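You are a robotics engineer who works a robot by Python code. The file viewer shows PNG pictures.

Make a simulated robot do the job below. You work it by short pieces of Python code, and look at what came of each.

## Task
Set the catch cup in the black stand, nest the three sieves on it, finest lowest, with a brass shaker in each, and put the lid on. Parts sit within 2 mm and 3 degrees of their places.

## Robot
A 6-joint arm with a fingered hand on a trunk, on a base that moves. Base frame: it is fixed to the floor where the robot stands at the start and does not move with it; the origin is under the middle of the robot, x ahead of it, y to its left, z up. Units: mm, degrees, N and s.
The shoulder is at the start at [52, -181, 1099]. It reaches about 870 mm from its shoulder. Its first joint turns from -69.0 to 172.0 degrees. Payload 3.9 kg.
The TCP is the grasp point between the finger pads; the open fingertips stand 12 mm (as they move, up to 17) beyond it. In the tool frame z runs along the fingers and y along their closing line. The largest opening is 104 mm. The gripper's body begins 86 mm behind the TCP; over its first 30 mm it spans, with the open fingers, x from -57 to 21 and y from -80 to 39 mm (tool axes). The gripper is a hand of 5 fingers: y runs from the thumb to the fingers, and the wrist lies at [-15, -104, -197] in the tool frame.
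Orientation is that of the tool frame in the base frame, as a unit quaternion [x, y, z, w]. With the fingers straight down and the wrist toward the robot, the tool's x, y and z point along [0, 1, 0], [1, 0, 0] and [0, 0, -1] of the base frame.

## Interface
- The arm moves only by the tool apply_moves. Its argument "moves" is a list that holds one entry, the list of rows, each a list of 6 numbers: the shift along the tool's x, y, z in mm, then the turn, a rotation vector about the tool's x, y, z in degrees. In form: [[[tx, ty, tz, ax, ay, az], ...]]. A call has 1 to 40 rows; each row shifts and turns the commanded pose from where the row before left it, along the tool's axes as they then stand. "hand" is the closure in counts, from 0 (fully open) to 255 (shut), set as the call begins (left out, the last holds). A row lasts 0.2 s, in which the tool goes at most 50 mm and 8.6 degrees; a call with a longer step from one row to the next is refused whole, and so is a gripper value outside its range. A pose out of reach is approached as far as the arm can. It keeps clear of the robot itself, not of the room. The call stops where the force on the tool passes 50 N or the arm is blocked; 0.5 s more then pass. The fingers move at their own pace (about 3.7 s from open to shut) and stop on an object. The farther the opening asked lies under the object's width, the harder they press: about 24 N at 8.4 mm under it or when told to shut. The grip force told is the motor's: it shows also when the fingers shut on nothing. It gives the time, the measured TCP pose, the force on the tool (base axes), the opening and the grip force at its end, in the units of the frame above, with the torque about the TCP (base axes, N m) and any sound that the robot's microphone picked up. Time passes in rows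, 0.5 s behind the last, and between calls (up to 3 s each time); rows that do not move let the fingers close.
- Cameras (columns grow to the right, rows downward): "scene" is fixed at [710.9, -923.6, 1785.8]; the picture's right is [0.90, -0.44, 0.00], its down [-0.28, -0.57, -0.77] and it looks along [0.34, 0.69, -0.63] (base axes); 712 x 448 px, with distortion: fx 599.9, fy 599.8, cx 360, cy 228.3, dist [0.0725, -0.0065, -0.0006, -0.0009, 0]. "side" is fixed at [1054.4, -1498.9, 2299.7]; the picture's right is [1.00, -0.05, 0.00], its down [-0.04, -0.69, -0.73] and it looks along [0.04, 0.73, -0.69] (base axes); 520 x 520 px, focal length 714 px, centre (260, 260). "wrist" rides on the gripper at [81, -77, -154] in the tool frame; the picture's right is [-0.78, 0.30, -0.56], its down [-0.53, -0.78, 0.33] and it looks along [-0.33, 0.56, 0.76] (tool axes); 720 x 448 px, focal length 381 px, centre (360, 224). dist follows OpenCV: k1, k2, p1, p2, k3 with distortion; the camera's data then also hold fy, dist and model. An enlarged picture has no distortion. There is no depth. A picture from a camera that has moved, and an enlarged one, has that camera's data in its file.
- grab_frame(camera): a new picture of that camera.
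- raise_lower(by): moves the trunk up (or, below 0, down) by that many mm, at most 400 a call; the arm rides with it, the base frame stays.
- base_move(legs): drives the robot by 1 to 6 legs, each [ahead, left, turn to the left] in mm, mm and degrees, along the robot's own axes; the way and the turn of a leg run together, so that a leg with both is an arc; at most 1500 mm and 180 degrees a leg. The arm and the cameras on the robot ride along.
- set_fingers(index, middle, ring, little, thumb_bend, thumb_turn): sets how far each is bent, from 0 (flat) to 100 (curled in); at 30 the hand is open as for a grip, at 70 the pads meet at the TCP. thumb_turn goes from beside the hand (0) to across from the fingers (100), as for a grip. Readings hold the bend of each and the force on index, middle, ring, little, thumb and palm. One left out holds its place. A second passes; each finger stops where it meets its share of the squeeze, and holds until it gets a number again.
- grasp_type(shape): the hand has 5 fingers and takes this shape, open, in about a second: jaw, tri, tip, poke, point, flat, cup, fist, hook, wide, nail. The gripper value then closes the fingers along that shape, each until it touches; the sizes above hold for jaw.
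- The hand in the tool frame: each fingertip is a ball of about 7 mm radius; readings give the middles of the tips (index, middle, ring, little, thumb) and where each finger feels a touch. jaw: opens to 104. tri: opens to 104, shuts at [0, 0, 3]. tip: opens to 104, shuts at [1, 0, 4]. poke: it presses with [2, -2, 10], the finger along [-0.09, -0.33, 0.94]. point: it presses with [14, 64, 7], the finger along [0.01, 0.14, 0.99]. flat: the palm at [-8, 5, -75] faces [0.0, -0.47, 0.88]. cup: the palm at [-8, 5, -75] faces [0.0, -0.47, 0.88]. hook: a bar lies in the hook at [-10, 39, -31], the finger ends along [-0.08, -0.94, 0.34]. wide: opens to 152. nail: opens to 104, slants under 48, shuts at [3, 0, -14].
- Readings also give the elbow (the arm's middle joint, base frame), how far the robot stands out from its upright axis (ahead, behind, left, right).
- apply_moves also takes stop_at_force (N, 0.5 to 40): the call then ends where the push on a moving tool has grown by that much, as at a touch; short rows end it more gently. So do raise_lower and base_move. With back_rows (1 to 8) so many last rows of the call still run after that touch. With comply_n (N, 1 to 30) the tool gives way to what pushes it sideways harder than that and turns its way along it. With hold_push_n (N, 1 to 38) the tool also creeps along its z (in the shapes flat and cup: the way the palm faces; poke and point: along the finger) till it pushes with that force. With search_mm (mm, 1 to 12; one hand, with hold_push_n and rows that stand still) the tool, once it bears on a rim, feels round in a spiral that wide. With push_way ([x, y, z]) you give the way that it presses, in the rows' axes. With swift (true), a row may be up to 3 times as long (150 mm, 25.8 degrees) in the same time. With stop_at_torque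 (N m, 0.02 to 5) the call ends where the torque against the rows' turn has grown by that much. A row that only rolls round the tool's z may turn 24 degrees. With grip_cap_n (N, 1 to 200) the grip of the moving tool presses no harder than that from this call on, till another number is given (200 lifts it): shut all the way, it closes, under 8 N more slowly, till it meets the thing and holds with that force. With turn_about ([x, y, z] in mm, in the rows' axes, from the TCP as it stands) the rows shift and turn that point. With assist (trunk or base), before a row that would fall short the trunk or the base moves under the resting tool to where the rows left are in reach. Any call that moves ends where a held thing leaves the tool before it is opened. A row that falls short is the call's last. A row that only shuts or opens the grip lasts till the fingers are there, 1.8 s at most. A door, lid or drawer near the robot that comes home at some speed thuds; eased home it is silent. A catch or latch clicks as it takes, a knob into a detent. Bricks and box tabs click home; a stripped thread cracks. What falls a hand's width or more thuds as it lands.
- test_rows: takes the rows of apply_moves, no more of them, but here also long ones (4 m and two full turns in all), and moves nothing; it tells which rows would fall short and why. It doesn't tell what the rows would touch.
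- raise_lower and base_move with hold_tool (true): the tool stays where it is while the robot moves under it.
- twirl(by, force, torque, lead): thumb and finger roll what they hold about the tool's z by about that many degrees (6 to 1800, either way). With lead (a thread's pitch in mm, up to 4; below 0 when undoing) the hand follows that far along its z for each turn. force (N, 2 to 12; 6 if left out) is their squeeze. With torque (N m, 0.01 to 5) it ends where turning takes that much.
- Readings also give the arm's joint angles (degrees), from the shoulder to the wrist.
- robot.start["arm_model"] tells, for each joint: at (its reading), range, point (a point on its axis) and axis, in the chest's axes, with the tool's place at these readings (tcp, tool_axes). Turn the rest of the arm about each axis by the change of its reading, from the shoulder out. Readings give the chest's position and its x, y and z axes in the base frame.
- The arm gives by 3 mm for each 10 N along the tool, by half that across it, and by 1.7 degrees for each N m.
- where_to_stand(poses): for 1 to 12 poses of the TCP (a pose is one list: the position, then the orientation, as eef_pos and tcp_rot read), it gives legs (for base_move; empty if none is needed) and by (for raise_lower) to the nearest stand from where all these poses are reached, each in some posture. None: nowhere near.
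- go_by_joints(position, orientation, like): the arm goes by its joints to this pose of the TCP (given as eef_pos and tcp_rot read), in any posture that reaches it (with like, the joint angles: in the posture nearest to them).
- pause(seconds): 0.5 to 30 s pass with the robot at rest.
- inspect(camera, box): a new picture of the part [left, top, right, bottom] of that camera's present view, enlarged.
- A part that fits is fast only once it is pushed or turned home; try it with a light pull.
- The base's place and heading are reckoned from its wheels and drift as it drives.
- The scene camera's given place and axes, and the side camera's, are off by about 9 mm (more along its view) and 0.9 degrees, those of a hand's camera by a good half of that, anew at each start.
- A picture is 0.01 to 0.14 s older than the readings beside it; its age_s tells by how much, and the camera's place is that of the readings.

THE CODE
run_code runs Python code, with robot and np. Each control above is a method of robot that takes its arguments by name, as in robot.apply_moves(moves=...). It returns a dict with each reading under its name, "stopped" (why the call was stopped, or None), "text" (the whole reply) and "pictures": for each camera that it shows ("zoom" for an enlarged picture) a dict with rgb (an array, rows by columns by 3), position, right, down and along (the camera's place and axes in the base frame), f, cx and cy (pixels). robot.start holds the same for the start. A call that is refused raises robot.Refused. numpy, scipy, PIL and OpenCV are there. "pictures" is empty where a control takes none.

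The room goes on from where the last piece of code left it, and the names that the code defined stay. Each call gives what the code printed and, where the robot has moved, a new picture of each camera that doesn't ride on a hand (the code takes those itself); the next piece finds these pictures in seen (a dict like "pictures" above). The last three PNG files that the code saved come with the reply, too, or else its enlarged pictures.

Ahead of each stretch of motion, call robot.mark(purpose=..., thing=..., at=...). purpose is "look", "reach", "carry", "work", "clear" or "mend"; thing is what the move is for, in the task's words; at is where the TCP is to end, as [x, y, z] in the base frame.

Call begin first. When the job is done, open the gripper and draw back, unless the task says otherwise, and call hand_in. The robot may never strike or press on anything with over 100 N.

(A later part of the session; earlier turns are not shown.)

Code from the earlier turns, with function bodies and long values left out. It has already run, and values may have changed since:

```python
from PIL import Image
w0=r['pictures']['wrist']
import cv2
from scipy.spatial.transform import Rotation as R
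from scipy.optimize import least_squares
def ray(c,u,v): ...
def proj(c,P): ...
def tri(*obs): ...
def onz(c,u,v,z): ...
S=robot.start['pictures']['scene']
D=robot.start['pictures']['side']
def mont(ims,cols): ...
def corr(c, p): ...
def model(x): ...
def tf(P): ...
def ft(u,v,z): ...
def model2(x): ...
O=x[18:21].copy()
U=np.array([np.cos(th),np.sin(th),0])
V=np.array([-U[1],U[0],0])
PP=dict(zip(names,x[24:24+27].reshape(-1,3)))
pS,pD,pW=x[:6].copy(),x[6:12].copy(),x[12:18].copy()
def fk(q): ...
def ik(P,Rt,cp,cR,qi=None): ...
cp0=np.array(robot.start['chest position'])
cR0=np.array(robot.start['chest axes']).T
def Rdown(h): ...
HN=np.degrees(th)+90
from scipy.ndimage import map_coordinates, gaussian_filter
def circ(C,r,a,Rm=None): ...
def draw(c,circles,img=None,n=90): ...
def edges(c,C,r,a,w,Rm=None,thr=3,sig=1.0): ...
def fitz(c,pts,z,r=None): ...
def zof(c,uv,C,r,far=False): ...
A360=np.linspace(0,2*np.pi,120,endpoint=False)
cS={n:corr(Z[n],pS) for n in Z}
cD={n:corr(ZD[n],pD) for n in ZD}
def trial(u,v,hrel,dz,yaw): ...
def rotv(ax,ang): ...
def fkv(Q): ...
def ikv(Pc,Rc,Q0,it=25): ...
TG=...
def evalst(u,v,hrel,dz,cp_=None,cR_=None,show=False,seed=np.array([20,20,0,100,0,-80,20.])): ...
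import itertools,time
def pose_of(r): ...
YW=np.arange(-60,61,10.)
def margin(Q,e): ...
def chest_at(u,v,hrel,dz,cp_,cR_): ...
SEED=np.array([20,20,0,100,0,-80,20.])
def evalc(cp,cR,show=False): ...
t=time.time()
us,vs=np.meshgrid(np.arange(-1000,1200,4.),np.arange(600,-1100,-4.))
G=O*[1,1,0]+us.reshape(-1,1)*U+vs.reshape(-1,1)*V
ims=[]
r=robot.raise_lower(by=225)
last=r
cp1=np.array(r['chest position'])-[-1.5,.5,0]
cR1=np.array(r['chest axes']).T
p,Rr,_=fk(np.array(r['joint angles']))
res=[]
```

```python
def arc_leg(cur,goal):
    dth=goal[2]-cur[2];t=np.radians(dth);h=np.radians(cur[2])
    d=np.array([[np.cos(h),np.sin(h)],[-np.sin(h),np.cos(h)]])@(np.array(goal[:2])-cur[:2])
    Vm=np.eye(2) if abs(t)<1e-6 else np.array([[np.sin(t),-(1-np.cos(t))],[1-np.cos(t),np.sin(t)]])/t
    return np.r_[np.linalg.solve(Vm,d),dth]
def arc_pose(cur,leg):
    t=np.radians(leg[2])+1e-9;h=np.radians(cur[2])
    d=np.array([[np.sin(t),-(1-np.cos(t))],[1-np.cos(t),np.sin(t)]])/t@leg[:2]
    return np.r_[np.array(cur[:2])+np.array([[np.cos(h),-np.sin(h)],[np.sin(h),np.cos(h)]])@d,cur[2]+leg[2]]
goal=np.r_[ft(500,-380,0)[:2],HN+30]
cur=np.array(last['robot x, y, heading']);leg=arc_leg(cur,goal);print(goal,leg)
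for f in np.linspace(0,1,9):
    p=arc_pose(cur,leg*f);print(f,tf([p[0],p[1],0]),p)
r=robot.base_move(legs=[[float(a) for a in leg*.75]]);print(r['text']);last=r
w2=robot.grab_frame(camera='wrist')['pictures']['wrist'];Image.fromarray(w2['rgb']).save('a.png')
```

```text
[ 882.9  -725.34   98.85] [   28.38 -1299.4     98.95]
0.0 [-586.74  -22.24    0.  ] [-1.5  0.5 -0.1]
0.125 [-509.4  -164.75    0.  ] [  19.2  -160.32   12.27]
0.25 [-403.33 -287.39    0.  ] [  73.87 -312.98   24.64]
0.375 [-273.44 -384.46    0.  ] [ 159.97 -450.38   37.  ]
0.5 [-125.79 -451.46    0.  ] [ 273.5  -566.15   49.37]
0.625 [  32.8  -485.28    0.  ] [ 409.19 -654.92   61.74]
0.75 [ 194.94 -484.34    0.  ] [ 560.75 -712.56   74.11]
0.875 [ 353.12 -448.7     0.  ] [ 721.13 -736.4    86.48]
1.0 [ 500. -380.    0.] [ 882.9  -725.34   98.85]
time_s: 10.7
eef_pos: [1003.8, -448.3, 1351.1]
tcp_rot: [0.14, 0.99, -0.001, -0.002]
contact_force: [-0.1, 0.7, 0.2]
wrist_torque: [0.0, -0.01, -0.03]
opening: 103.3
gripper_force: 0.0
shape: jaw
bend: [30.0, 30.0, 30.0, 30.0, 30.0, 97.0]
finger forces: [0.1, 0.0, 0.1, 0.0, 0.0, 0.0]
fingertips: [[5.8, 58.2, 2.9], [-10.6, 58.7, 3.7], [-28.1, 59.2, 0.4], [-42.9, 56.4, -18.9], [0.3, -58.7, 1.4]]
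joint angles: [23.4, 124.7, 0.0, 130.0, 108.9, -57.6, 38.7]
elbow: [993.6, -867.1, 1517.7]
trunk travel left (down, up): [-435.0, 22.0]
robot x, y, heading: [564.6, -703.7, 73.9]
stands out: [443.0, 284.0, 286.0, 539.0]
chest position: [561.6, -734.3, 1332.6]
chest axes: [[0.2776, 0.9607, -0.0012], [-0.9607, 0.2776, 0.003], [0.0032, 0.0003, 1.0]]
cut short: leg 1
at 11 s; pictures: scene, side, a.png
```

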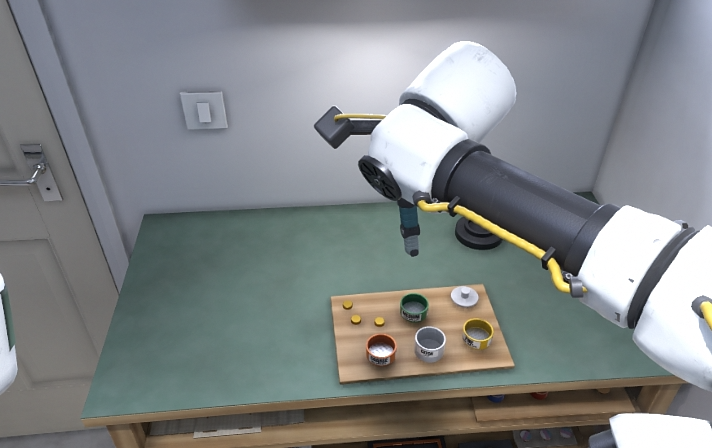

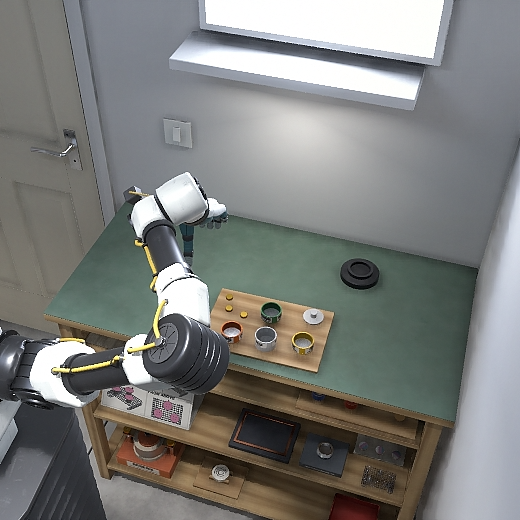

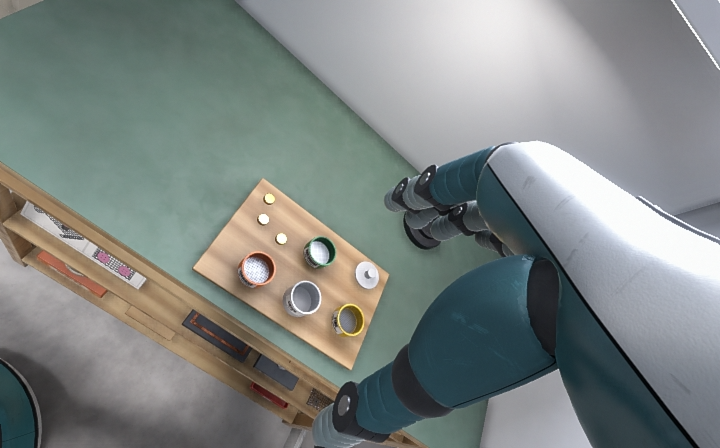

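```python
print(last['stopped'],[ (k,last[k]) for k in last if k not in robot.start])
zw2=robot.inspect(camera='wrist',box=[150,175,450,362])['pictures']['zoom']
c=corr(zw2,pW)
im=draw(c,[(PP[n],27.2) for n in ['coarse','catch','fine','medium']]+[(PP[n],9) for n in ['s1','s2','s3','knob']],n=30)
Image.fromarray(im).save('a.png')
c=corr(w2,pW)
for n,uv in dict(coarse=(258,268),catch=(305,298),fine=(350,321),medium=(321,251)).items(): print(n,onz(c,*uv,PP[n][2])-PP[n])
def tips(r):
    P,Rm=pose_of(r);return P+np.array(r['fingertips'])@Rm.T
print(proj(corr(S,pS),tips(last)),proj(corr(D,pD),tips(last)))
print({a:b for a,b in seen['scene'].items() if a!='rgb'})
r2=last
```

```text
None [('cut short', 'leg 1')]
coarse [24.25  3.17  0.  ]
catch [24.24 -0.15  0.  ]
fine [24.95 -3.03  0.  ]
medium [25.3   0.55  0.  ]
[[392.14 186.65]
 [405.   185.63]
 [418.85 181.83]
 [432.36 168.94]
 [420.27 247.34]] [[209.32 226.27]
 [217.11 227.65]
 [225.39 227.6 ]
 [231.91 222.36]
 [195.48 264.37]]
{'position': array([ 710.9, -923.6, 1785.8]), 'right': array([ 0.9 , -0.44,  0.  ]), 'down': array([-0.28, -0.57, -0.77]), 'along': array([ 0.34,  0.69, -0.63]), 'f': 599.9, 'cx': 360.0, 'cy': 228.3, 'fy': 599.8, 'dist': array([ 0.07, -0.01, -0.  , -0.  ,  0.  ]), 'model': 'radial', 'age_s': 0.036}
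at 11 s; pictures: a.png
```

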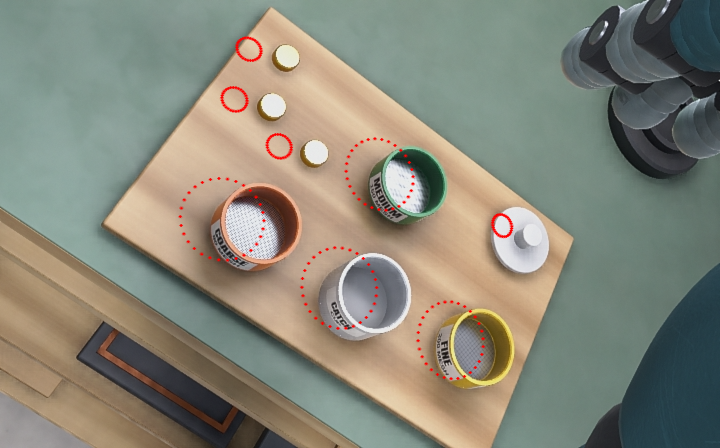

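```python
for n,C in dict(coarse=[1054.6,-306.34],catch=[1139.73,-334.6],fine=[1232.6,-351.5],medium=[1159.74,-243.63],knob=[1270.8,-254.2]).items(): PP[n][:2]=C
c=corr(zw2,pW)
ob=dict(coarse=(260,224),catch=(373.5,293.5),fine=(481,348),medium=(412,182),s1=(287,57),s2=(273,106),s3=(315.5,152.5),knob=(531,235))
def xf(p,P): 
    c0=np.array([1150,-280,0]);return R.from_euler('z',p[2],degrees=True).apply(P-c0)+c0+[p[0],p[1],p[3]]
s=least_squares(lambda p:np.concatenate([proj(c,xf(p,PP[n]))[0]-ob[n] for n in ob]),np.zeros(4));print(s.x,s.fun)
dr=s.x
g=xf(dr,np.r_[goal[:2],0]);g2=np.r_[g[:2],goal[2]+dr[2]]
cur=np.array(last['robot x, y, heading']);leg=arc_leg(cur,g2);print(g2,leg)
r=robot.base_move(legs=[[float(a) for a in leg]]);print(r['text']);last=r;r3=r
w3=robot.grab_frame(camera='wrist')['pictures']['wrist'];Image.fromarray(w3['rgb']).save('a.png')
```

```text
[24.56 -1.05 -1.41  4.7 ] [ 0.93 -1.05  0.2  -0.12 -0.34 -0.4   1.49 -0.11 -0.56  0.04 -1.03  0.17 -0.85  0.74  0.08  0.93]
[ 896.55 -719.66   97.43] [   9.24 -334.56   23.53]
time_s: 14.1
eef_pos: [1204.8, -313.7, 1350.9]
tcp_rot: [-0.063, 0.998, 0.0, -0.003]
contact_force: [-0.3, 0.8, 0.1]
wrist_torque: [0.01, 0.0, 0.02]
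opening: 103.3
gripper_force: 0.1
shape: jaw
bend: [30.0, 30.0, 30.0, 30.0, 30.0, 97.0]
finger forces: [0.0, 0.0, 0.0, 0.1, 0.0, 0.0]
fingertips: [[5.8, 58.2, 2.9], [-10.6, 58.7, 3.7], [-28.1, 59.2, 0.4], [-42.9, 56.4, -18.9], [0.3, -58.7, 1.4]]
joint angles: [23.5, 124.3, 0.0, 129.8, 108.8, -57.8, 38.6]
elbow: [1355.5, -701.2, 1517.2]
trunk travel left (down, up): [-435.0, 22.0]
robot x, y, heading: [899.1, -718.9, 97.0]
stands out: [444.0, 287.0, 284.0, 542.0]
chest position: [909.9, -751.1, 1331.9]
chest axes: [[-0.1232, 0.9924, -0.0015], [-0.9924, -0.1232, 0.0042], [0.0039, 0.002, 1.0]]
at 14 s; pictures: scene, side, a.png
```

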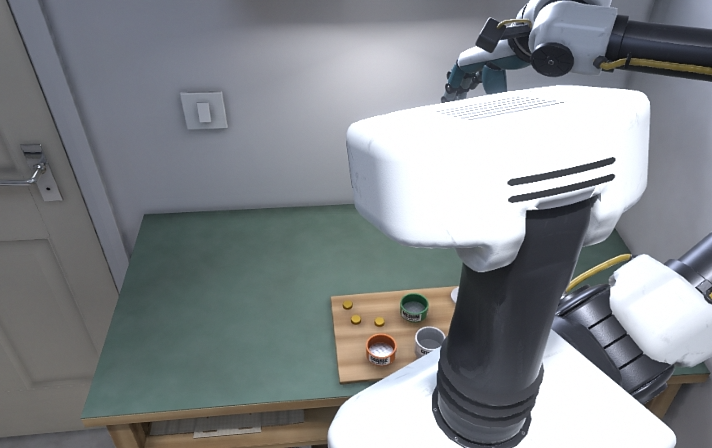

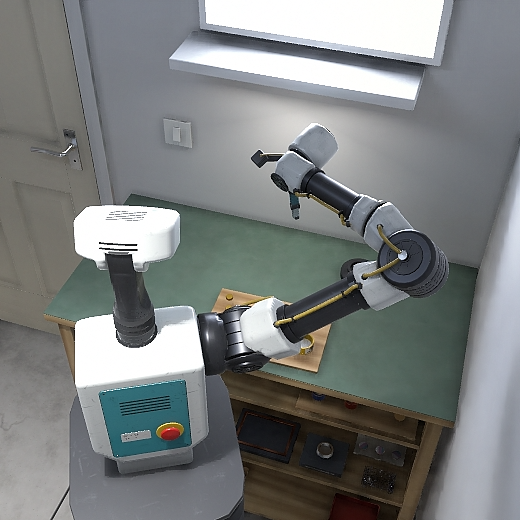

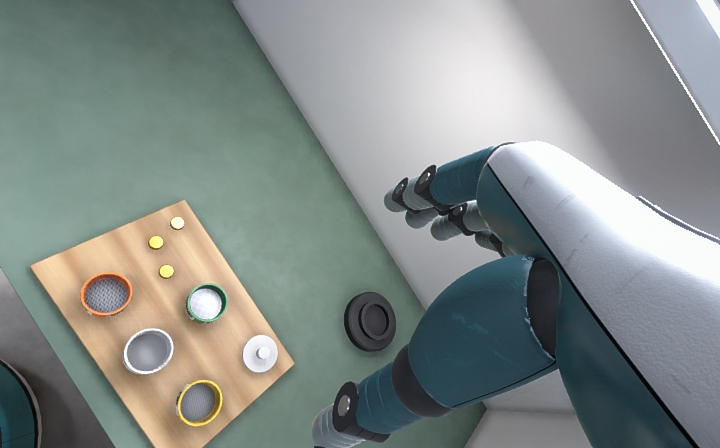

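```python
c=corr(w3,pW)
ob=dict(coarse=(105.5,294),catch=(147.5,351),fine=(199,403),medium=(207.5,302),s1=(177.5,223),s2=(156,242),s3=(166.5,271.5),knob=(264,353))
s=least_squares(lambda p:np.concatenate([proj(c,xf(p,PP[n]))[0]-ob[n] for n in ob]),np.zeros(4));print(s.x,s.fun)
dr=s.x
# refine stand in the fixed cameras
for cc in (cS['stand'],cD['stand']):
    C,r_=np.array([1422.1,-89.5,918.2]),29.3
    for w in (3,2): C,r_,e=fitz(cc,edges(cc,C,r_,A360,w,thr=1),918.2)
    C2,r2_=C,35.8
    for w in (4,2): C2,r2_,e2=fitz(cc,edges(cc,C2,r2_,A360,w,thr=1),918.2)
    print(C,r_,e,C2,r2_,e2)
PP['stand']=C2.copy()
Q={n:xf(dr,PP[n]) for n in PP}
def zoom_at(P,rad,cam='wrist',base=None):
    b=robot.grab_frame(camera=cam)['pictures'][cam] if base is None else base
    cc=corr(b,pW if cam=='wrist' else pD if cam=='side' else pS)
    uv=proj(cc,P)[0];h=max(rad*b['f']/((P-cc['position'])@cc['along']),12);H,W=b['rgb'].shape[:2];w=h*W/H
    h=min(h,H/2);w=min(w,W/2)
    u=np.clip(uv[0],w,W-w);v=np.clip(uv[1],h,H-h)
    return robot.inspect(camera=cam,box=[float(u-w),float(v-h),float(u+w),float(v+h)])['pictures']['zoom']
Z3={n:zoom_at(Q[n],62,base=w3) for n in ['coarse','catch','fine','medium','s2','knob','stand']}
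cl=[(Q[n],27.2) for n in ['coarse','catch','fine','medium']]+[(Q[n],8.9) for n in ['s1','s2','s3','knob']]+[(Q['stand'],35.8)]
Image.fromarray(mont([draw(corr(Z3[n],pW),cl,n=24) for n in ['coarse','catch','fine','s2','knob','stand']],2)).save('a.png')
print(Q)
```

```text
[24.1   3.41 -1.63  2.54] [ 0.72 -1.14  0.67 -0.15  0.3   0.38  0.08  0.48 -0.36  0.03 -0.59  0.11 -0.87 -0.06 -0.2   0.5 ]
[1422.37  -89.22  918.2 ] 29.207050227712504 0.07277689194374837 [1422.34  -89.27  918.2 ] 35.71927965541781 0.08041417821466723
[1420.77  -88.56  918.2 ] 29.161594267735474 0.071794665117757 [1420.71  -88.6   918.2 ] 35.67872451583402 0.08459310654887986
{'coarse': array([1078.  , -300.21,  931.63]), 'catch': array([1162.29, -330.88,  937.6 ]), 'fine': array([1254.64, -350.41,  931.63]), 'medium': array([1184.87, -240.51,  931.63]), 's1': array([1078.99, -164.34,  910.59]), 's2': array([1075.73, -206.45,  910.59]), 's3': array([1113.3 , -232.1 ,  910.59]), 'knob': array([1295.59, -254.23,  927.84]), 'stand': array([1450.13,  -92.95,  920.74])}
at 14 s; pictures: a.png
```

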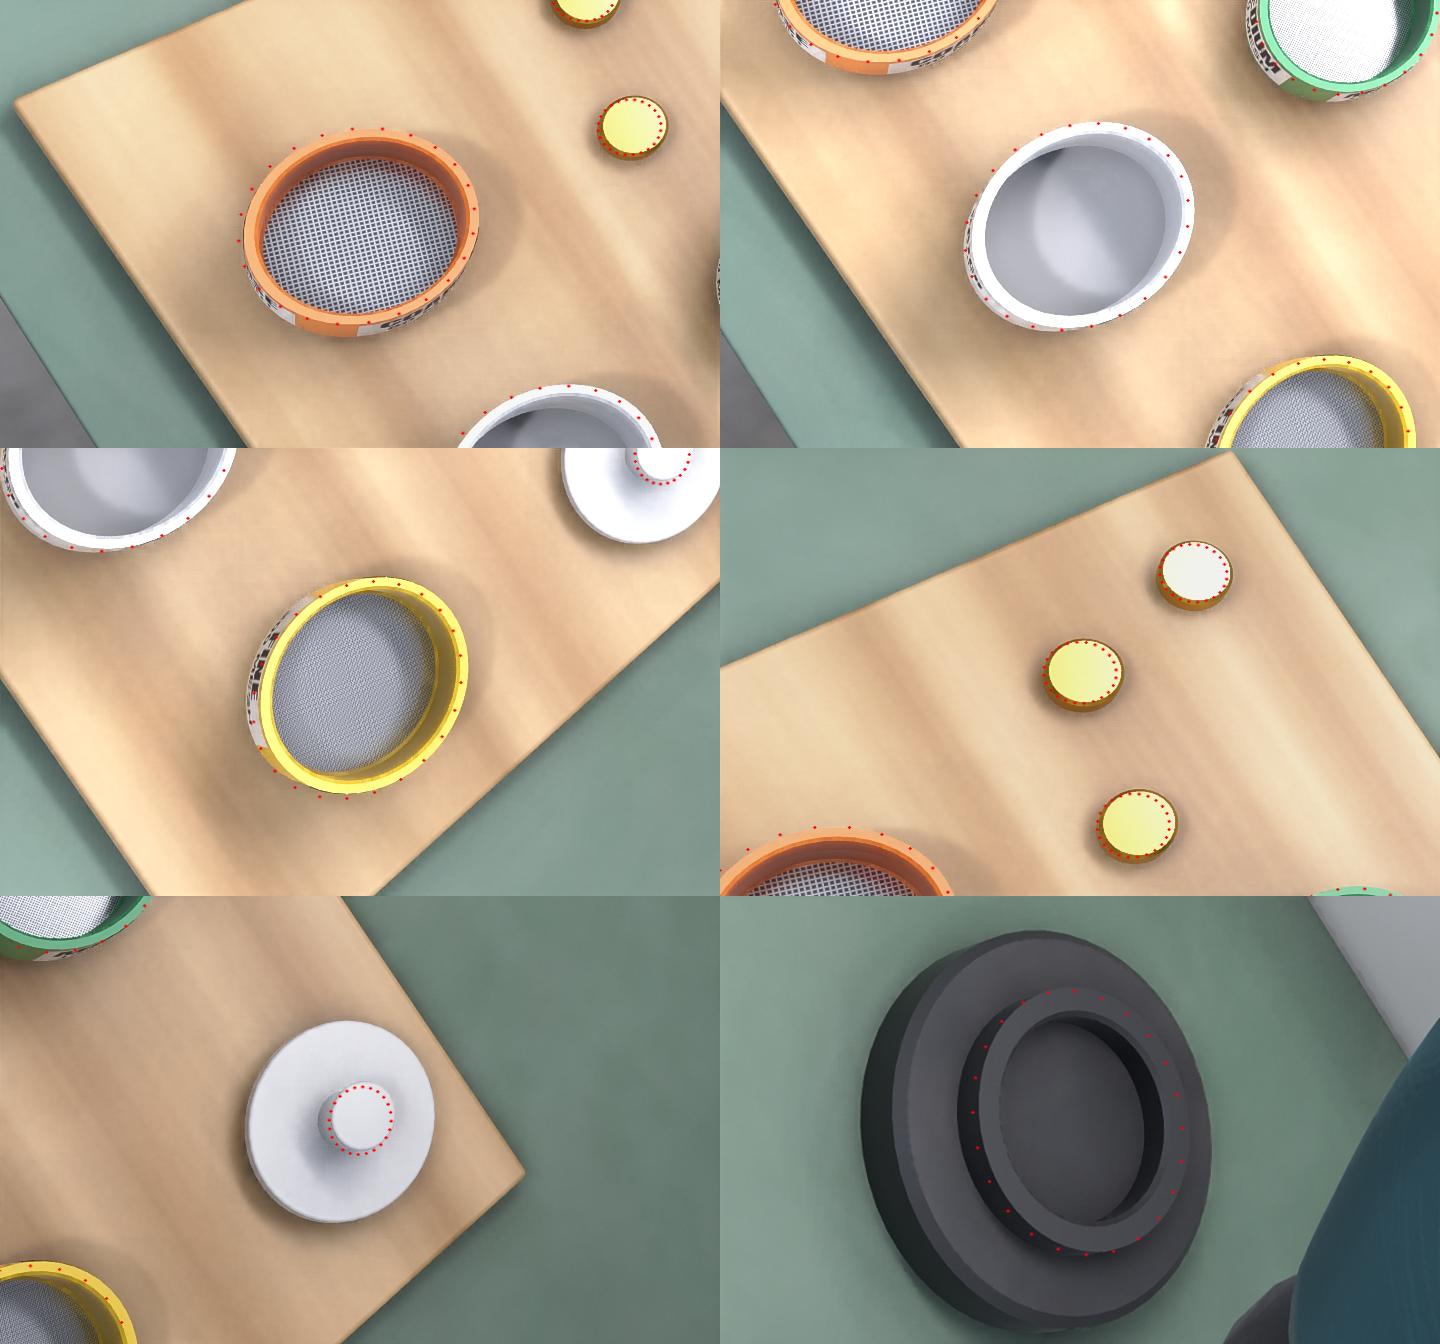

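```python
RINGS={'coarse':[(27.2,0),(24.15,-1)],'catch':[(27.2,0),(24.15,-1)],'fine':[(27.2,0),(24.15,-1)],'medium':[(27.2,0),(24.15,-1)],
 's1':[(8.9,0)],'s2':[(8.9,0)],'s3':[(8.9,0)],'stand':[(35.7,0),(29.2,0)]}
def detect(c,C,rings,sr=5.,a=A360,Rm=None,zr=(0,),thr=2,wmm=.45):
    im=gaussian_filter(c['rgb'].astype(float),(1.2,1.2,0));gy,gx=np.gradient(im,axis=(0,1))
    Rm_=np.eye(3) if Rm is None else Rm
    def score(Cs):
        sc=np.zeros(len(Cs))
        for r_,dz in rings:
            pts=circ(Rm_[:,2]*dz,r_,a,Rm);t=proj(c,circ(C+Rm_[:,2]*dz,r_,a+1e-3,Rm))-proj(c,C+pts);t/=np.linalg.norm(t,axis=1)[:,None]
            uv=proj(c,(Cs[:,None]+pts).reshape(-1,3)).reshape(len(Cs),-1,2).astype(np.float32)
            X=cv2.remap(gx.astype(np.float32),uv[...,0],uv[...,1],cv2.INTER_LINEAR);Y=cv2.remap(gy.astype(np.float32),uv[...,0],uv[...,1],cv2.INTER_LINEAR)
            sc+=np.sqrt(np.minimum(np.linalg.norm(X*t[:,1:2]-Y*t[:,0:1],axis=2),25)).mean(1)
        return sc
    best=np.array(C,float);d=best-c['position'];d/=abs(d@Rm_[:,2])
    for rg,st,zz in ((sr,.25,zr),(.3,.06,(0,) if len(zr)==1 else (-1,-.5,0,.5,1))):
        g=np.arange(-rg,rg+1e-6,st);Cs=np.array([best+Rm_@[i,j,0]+d*k for i in g for j in g for k in zz]);best=Cs[score(Cs).argmax()]
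    w=max(2,wmm*c['f']/np.linalg.norm(best-c['position']))
    return best,[edges(c,best+Rm_[:,2]*dz,r_,a,w,Rm,thr=thr) for r_,dz in rings]
OBS=[]
def addobs(view,n,z,C=None,**k):
    c=corr(z,pW);b,E=detect(c,Q[n] if C is None else C,RINGS[n],**k)
    OBS.append(dict(view=view,n=n,cam={a:v for a,v in z.items() if a!='rgb'},E=E))
    im=z['rgb'].copy()
    for e in E:
        for p in e: cv2.circle(im,(int(round(p[0]*16)),int(round(p[1]*16))),14,(255,0,0),-1,cv2.LINE_AA,4)
    print(view,n,b,b-Q[n],[len(e) for e in E])
    return im
ims=[addobs('v3',n,Z3[n if n in Z3 else 's2'],sr=3) for n in RINGS]
Image.fromarray(mont(ims,2)).save('a.png')
O=xf(dr,O);U=R.from_euler('z',dr[2],degrees=True).apply(U);V=np.array([-U[1],U[0],0]);HN=HN+dr[2]
PW0=dict(PP);PP=Q
def chest(r): return np.array(r['chest position']),np.array(r['chest axes']).T
cp,cR=chest(last);print(tf(np.r_[last['robot x, y, heading'][:2],0]),last['robot x, y, heading'][2]-HN)
evalc(cp,cR,show=True)
Pg=np.r_[Q['catch'][:2],990];Rg=Rdown(HN+5)
qg,e,_=ikv(((Pg-cp)@cR)[None],(cR.T@Rg)[None],SEED);qg=qg[0];print(qg,e)
qs=np.array(last['joint angles'])
for f in np.linspace(0,1,9):
    p,Rr,pts=fk(qs+(qg-qs)*f);print(tf(cp+cR@p),(cR@Rr)[:,2],tf(cp+cR@pts[3]))
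```

```text
v3 coarse [1079.06 -299.65  931.63] [1.06 0.56 0.  ] [114, 105]
v3 catch [1163.23 -329.69  937.6 ] [0.94 1.19 0.  ] [114, 116]
v3 fine [1255.58 -348.6   931.63] [0.94 1.81 0.  ] [120, 115]
v3 medium [1185.43 -239.26  931.63] [0.56 1.25 0.  ] [120, 88]
v3 s1 [1078.93 -163.59  910.59] [-0.06  0.75  0.  ] [83]
v3 s2 [1076.11 -205.58  910.59] [0.38 0.87 0.  ] [91]
v3 s3 [1113.74 -230.97  910.59] [0.44 1.13 0.  ] [91]
v3 stand [1451.44  -91.08  920.74] [1.31 1.87 0.  ] [97, 102]
[ 506.09 -382.57    0.  ] 29.779791665573995
coarse [-20. -21. -22. -22. -20. -18. -15. -12.  -7.  -1.   4.   9.  13.] 60.0 [ -4.  16.   0. 122.  30. -82. -19.] [  0.  19.   0. 129.  33. -91. -12.]
catch [-7. -7. -5. -3.  1.  5.  9. 13. 11. 10. 11.  6.  1.] 10.0 [-14.  15.   0. 127.  -2. -79.  28.] [-10.  19.   0. 134.   1. -90.  29.]
fine [ -5.   0.   6.  12.  17.  11. -50. -51. -52. -52. -52. -53. -54.] -20.0 [-19.  30.   0. 124.  -5. -85.  64.] [-18.  40.   0. 132.   3. -94.  70.]
medium [ 3.  3.  4.  5.  7. 11. 14. 18. 22. 22. 19. 16. 15.] 20.0 [  0.  22.   0. 111.  13. -75.  18.] [  3.  27.   0. 118.  16. -84.  21.]
s1 [-3. -4. -4. -4. -3. -2. -1.  0.  3.  5.  8. 11. 13.] 60.0 [ 20.  11.   0.  91.  29. -79. -28.] [ 23.  13.   0.  98.  30. -87. -24.]
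s2 [-8. -9. -9. -9. -8. -7. -6. -4. -1.  1.  5.  8. 11.] 60.0 [ 13.  12.   0. 101.  29. -80. -26.] [ 16.  13.   0. 108.  30. -89. -21.]
s3 [-6. -7. -7. -6. -5. -3. -1.  1.  5.  8. 12. 15. 18.] 60.0 [  7.  20.   0. 107.  36. -78. -23.] [ 10.  24.   0. 114.  39. -86. -16.]
knob [ 3.  8. 13. 18. 22. 19. 15. 10.  6.  2. -0. -0.  1.] -20.0 [ -1.  30.   0. 105.   0. -81.  56.] [  1.  36.   0. 112.   6. -90.  58.]
stand [-52. -52. -52.   4.   8.  10.   8.   3. -52. -52. -52. -53. -54.] -10.0 [ 47.  33.   0.  34.  12. -51.  16.] [ 48.  38.   0.  54.  15. -72.  18.]
[ -7.09  15.16   0.   135.21  -3.15 -95.26  29.96] [0.]
[ 627.59  106.36 1353.4 ] [-0.  0. -1.] [ 923.41 -190.72 1515.62]
[ 624.82  133.52 1306.05] [ 0.03  0.01 -1.  ] [ 937.1  -141.66 1452.62]
[ 617.36  154.9  1257.39] [ 0.05  0.04 -1.  ] [ 939.07 -107.3  1379.62]
[ 607.68  168.62 1208.75] [ 0.05  0.08 -1.  ] [ 929.62  -90.32 1301.41]
[ 598.54  173.31 1161.04] [ 0.04  0.11 -0.99] [ 909.41  -91.88 1223.3 ]
[ 592.33  167.82 1114.75] [ 0.03  0.13 -0.99] [ 879.37 -111.52 1150.69]
[ 590.46  150.89 1070.17] [ 0.03  0.12 -0.99] [ 840.65 -147.19 1088.61]
[ 592.98  121.08 1028.  ] [ 0.02  0.08 -1.  ] [ 794.63 -195.47 1041.31]
[598.54  77.12 989.97] [ 0. -0. -1.] [ 742.86 -251.79 1011.91]
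at 14 s; pictures: a.png
```

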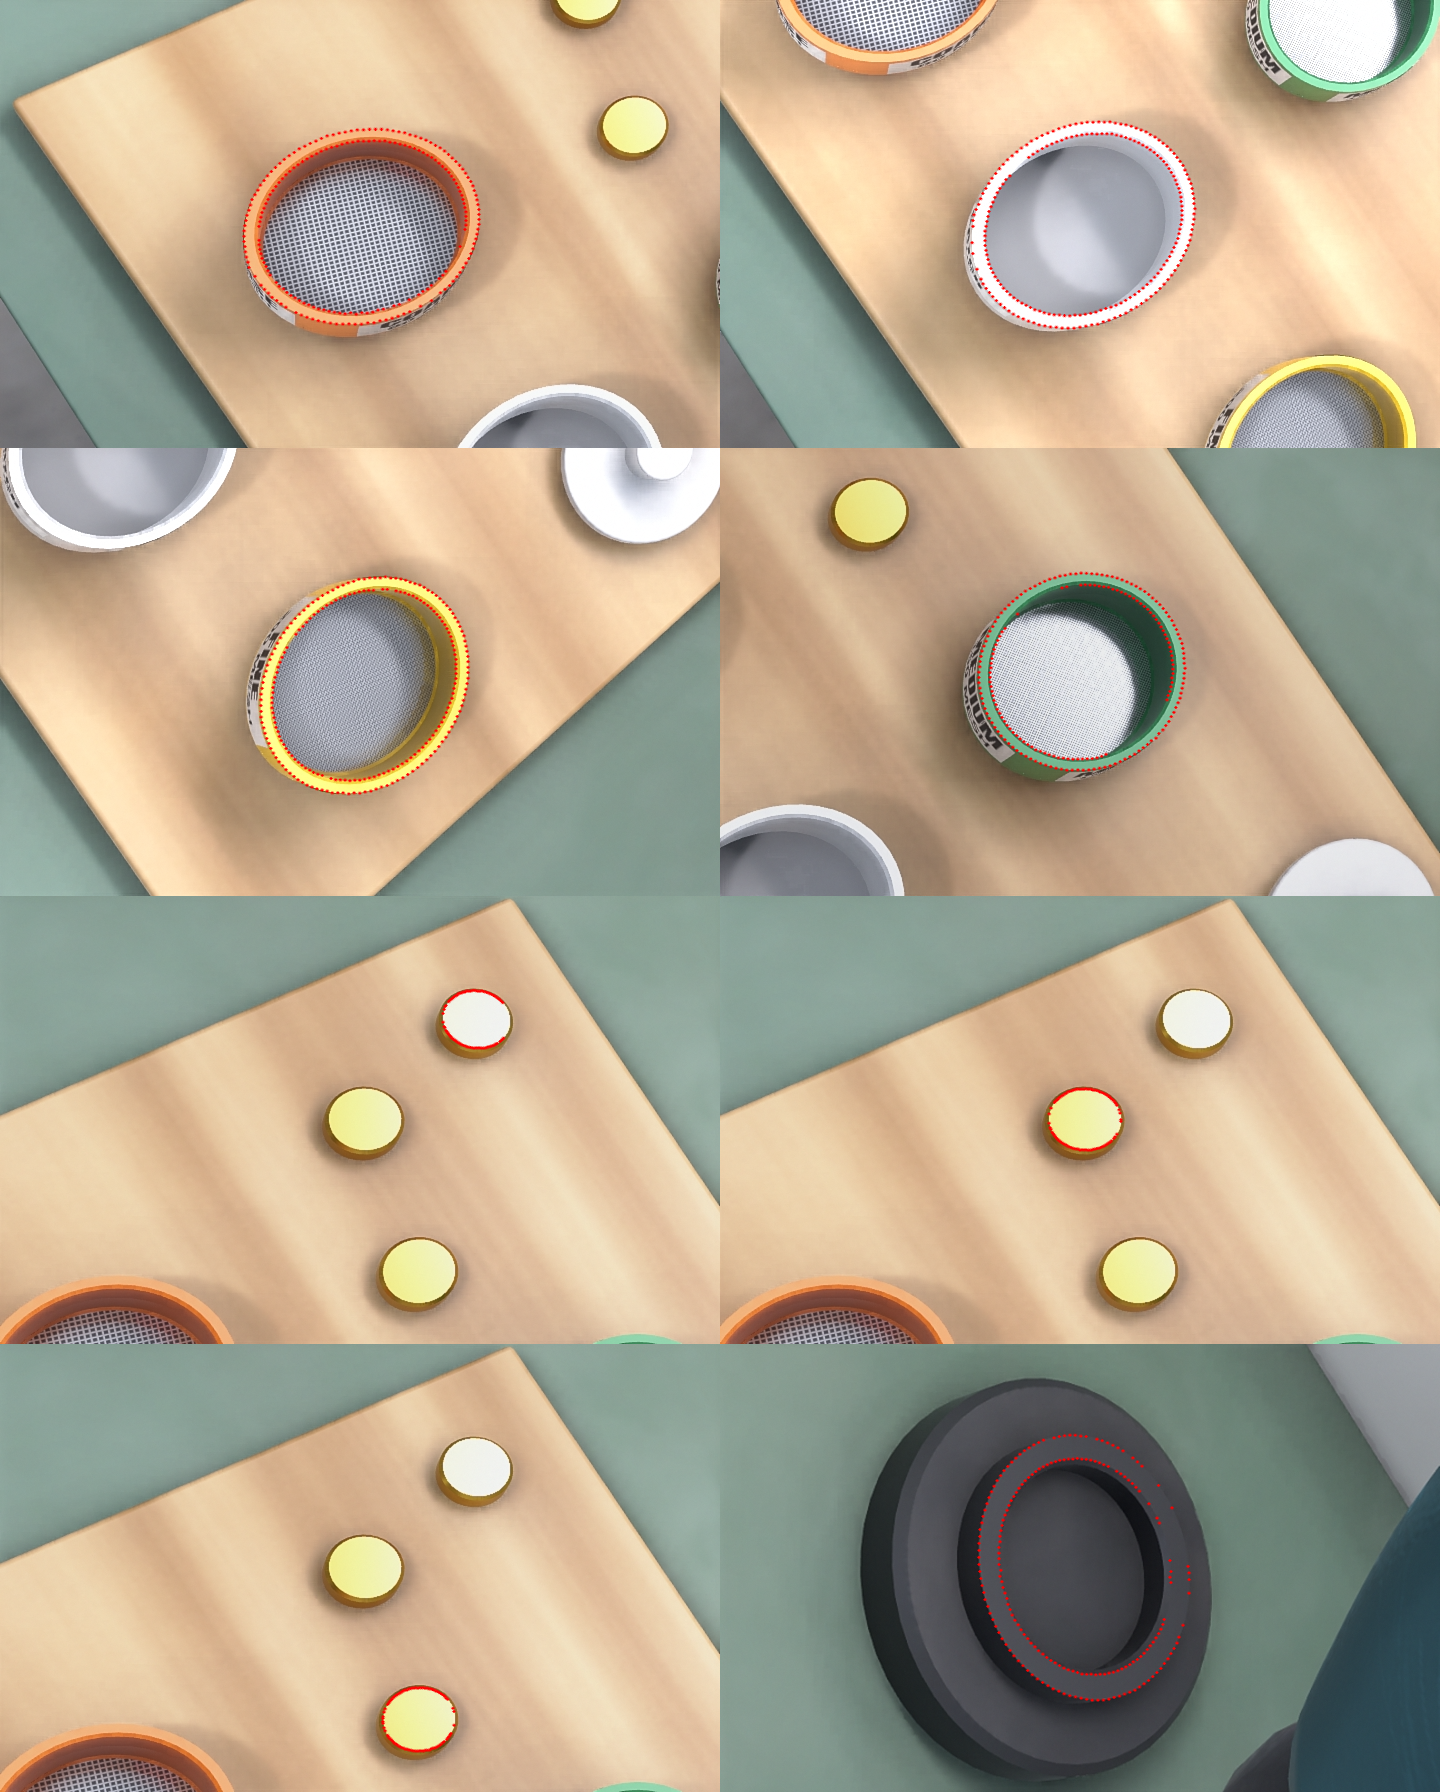

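```python
def pl(P,Rm): return [float(a) for a in np.r_[P,R.from_matrix(Rm).as_quat()]]
for n,z,y in [('catch',925,5),('catch',990,5),('fine',918,-20),('medium',918,10),('coarse',918,50),('s1',908,45),('s2',908,50),('s3',908,35),('knob',915,-10),('stand',935,-10),('stand',1060,-10)]:
    w=robot.where_to_stand(poses=[pl(np.r_[Q[n][:2],z],Rdown(HN+y))]);print(n,z,y,w['legs'],w['by'])
Pg=np.array([1163.2,-329.7,995])+Rg[:,0]*2.3
robot.mark(purpose='reach',thing='catch cup',at=[1161,-329,925])
r=robot.grasp_type(shape='tri')
r=robot.go_by_joints(position=pl(Pg,Rg)[:3],orientation=pl(Pg,Rg)[3:],like=[float(a) for a in qg]);print(Pg,r['text']);last=r;r4=r
w4=robot.grab_frame(camera='wrist')['pictures']['wrist'];Image.fromarray(draw(corr(w4,pW),cl,n=30)).save('a.png')
```

```text
catch 925 5 [] 0.0
catch 990 5 [] 0.0
fine 918 -20 [] 0.0
medium 918 10 [] 0.0
coarse 918 50 [] 0.0
s1 908 45 [] 0.0
s2 908 50 [] 0.0
s3 908 35 [] 0.0
knob 915 -10 [] 0.0
stand 935 -10 [[75.0, 0.0, 0.0]] -200.0
stand 1060 -10 [[75.0, 0.0, 0.0]] -100.0
[1161.01 -329.    995.  ] time_s: 20.4
eef_pos: [1160.5, -328.9, 994.4]
tcp_rot: [0.154, 0.988, 0.002, -0.001]
contact_force: [0.3, 1.4, 0.0]
wrist_torque: [0.01, 0.01, 0.0]
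opening: 102.3
gripper_force: 0.0
shape: tri
bend: [31.0, 30.0, 95.0, 96.0, 30.0, 97.0]
finger forces: [0.0, 0.0, 0.0, 0.0, 0.1, 0.1]
fingertips: [[8.3, 57.6, 2.8], [-8.6, 59.2, 4.4], [-25.4, -7.2, -55.0], [-35.9, -7.8, -62.1], [0.4, -59.2, 2.4]]
joint angles: [-6.1, 14.1, 0.0, 135.7, -3.9, -96.5, 28.9]
elbow: [1159.0, -682.0, 1012.9]
trunk travel left (down, up): [-435.0, 22.0]
robot x, y, heading: [899.1, -718.9, 97.0]
stands out: [427.0, 287.0, 284.0, 373.0]
chest position: [907.5, -750.9, 1332.3]
chest axes: [[-0.1232, 0.9924, -0.0016], [-0.9924, -0.1232, 0.0026], [0.0024, 0.0019, 1.0]]
at 20 s; pictures: scene, side, a.png
```

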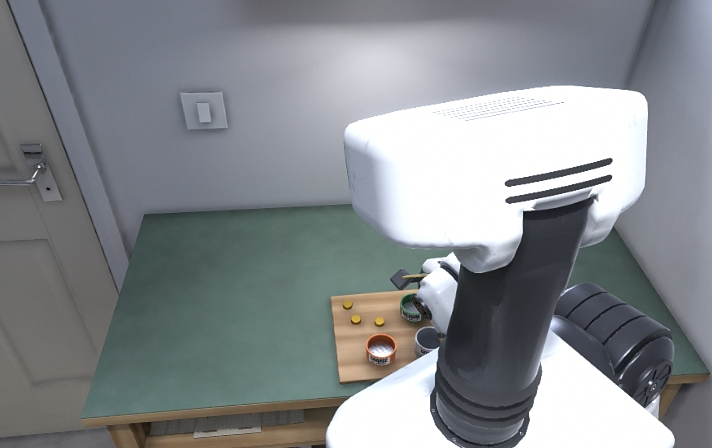

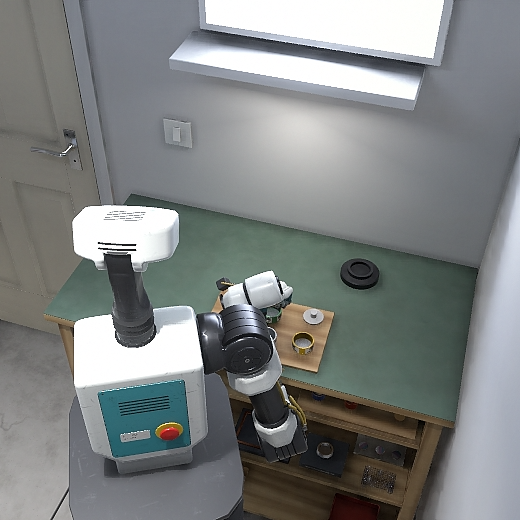

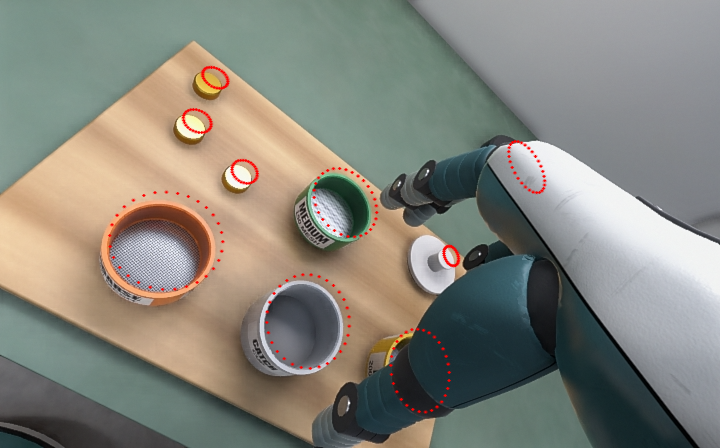

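```python
def rows_to(P0,R0,P1,R1,n):
    out=[];rv=R.from_matrix(R0.T@R1).as_rotvec()/n;Rc=R0.copy()
    for i in range(n):
        out.append([float(a) for a in np.r_[Rc.T@(P1-P0)/n,np.degrees(rv)]]);Rc=Rc@R.from_rotvec(rv).as_matrix()
    return out
for y in (-20,-10,0):
    Ph=np.r_[Q['stand'][:2],995];Pl=np.r_[Q['stand'][:2],930]
    print(y,robot.test_rows(moves=[rows_to(Pg,Rg,Ph,Rdown(HN+y),10)+rows_to(Ph,Rdown(HN+y),Pl,Rdown(HN+y),5)])['text'][:300])
c=corr(w4,pW)
ini={n:onz(c,*uv,Q[n][2]) for n,uv in dict(coarse=(159,248),catch=(302,327),medium=(340,207),s1=(208,81),s2=(190.5,126),s3=(237,176)).items()}
Z4={n:zoom_at(ini[n],42,base=w4) for n in ini}
ims=[addobs('v4',n,Z4[n],C=ini[n],sr=2,zr=(-6,-3,0,3,6)) for n in ini]
Image.fromarray(mont(ims,2)).save('a.png')
zf=robot.inspect(camera='wrist',box=[360,160,470,230])['pictures']['zoom']
zt=robot.inspect(camera='wrist',box=[290,378,400,448])['pictures']['zoom']
def drawtips(z,r,p=None,rad=7):
    c=corr(z,pW if p is None else p);im=z['rgb'].copy()
    for T in tips(r):
        d=T-c['position'];d/=np.linalg.norm(d);a=np.cross(d,[0,0,1]);a/=np.linalg.norm(a)
        draw(c,[(T,rad,np.stack([a,np.cross(d,a),d],1))],im,n=24)
    return im
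Image.fromarray(mont([drawtips(zf,last),drawtips(zt,last)],2)).save('b.png')
```

```text
-20 every row is in reach
fingertips at the last pose, as now bent (base frame): [[1483.0, -44.0, 927.0], [1497.0, -56.0, 926.0], [1464.0, -115.0, 985.0], [1471.0, -123.0, 992.0], [1409.0, -137.0, 928.0]]
-10 every row is in reach
fingertips at the last pose, as now bent (base frame): [[1474.0, -39.0, 927.0], [1490.0, -48.0, 926.0], [1467.0, -112.0, 985.0], [1476.0, -119.0, 992.0], [1418.0, -144.0, 928.0]]
0 every row is in reach
fingertips at the last pose, as now bent (base frame): [[1464.0, -36.0, 927.0], [1481.0, -42.0, 926.0], [1470.0, -109.0, 985.0], [1480.0, -114.0, 992.0], [1427.0, -148.0, 928.0]]
v4 coarse [1076.03 -304.    926.63] [-1.96 -3.78 -5.  ] [120, 114]
v4 catch [1160.53 -334.37  933.6 ] [-1.76 -3.49 -4.  ] [120, 116]
v4 medium [1182.32 -244.19  928.63] [-2.55 -3.67 -3.  ] [118, 111]
v4 s1 [1076.18 -169.2   907.59] [-2.81 -4.86 -3.  ] [120]
v4 s2 [1073.01 -211.52  908.09] [-2.72 -5.06 -2.5 ] [81]
v4 s3 [1110.43 -236.18  907.59] [-2.87 -4.08 -3.  ] [76]
at 20 s; pictures: scene, side, a.png, b.png
```

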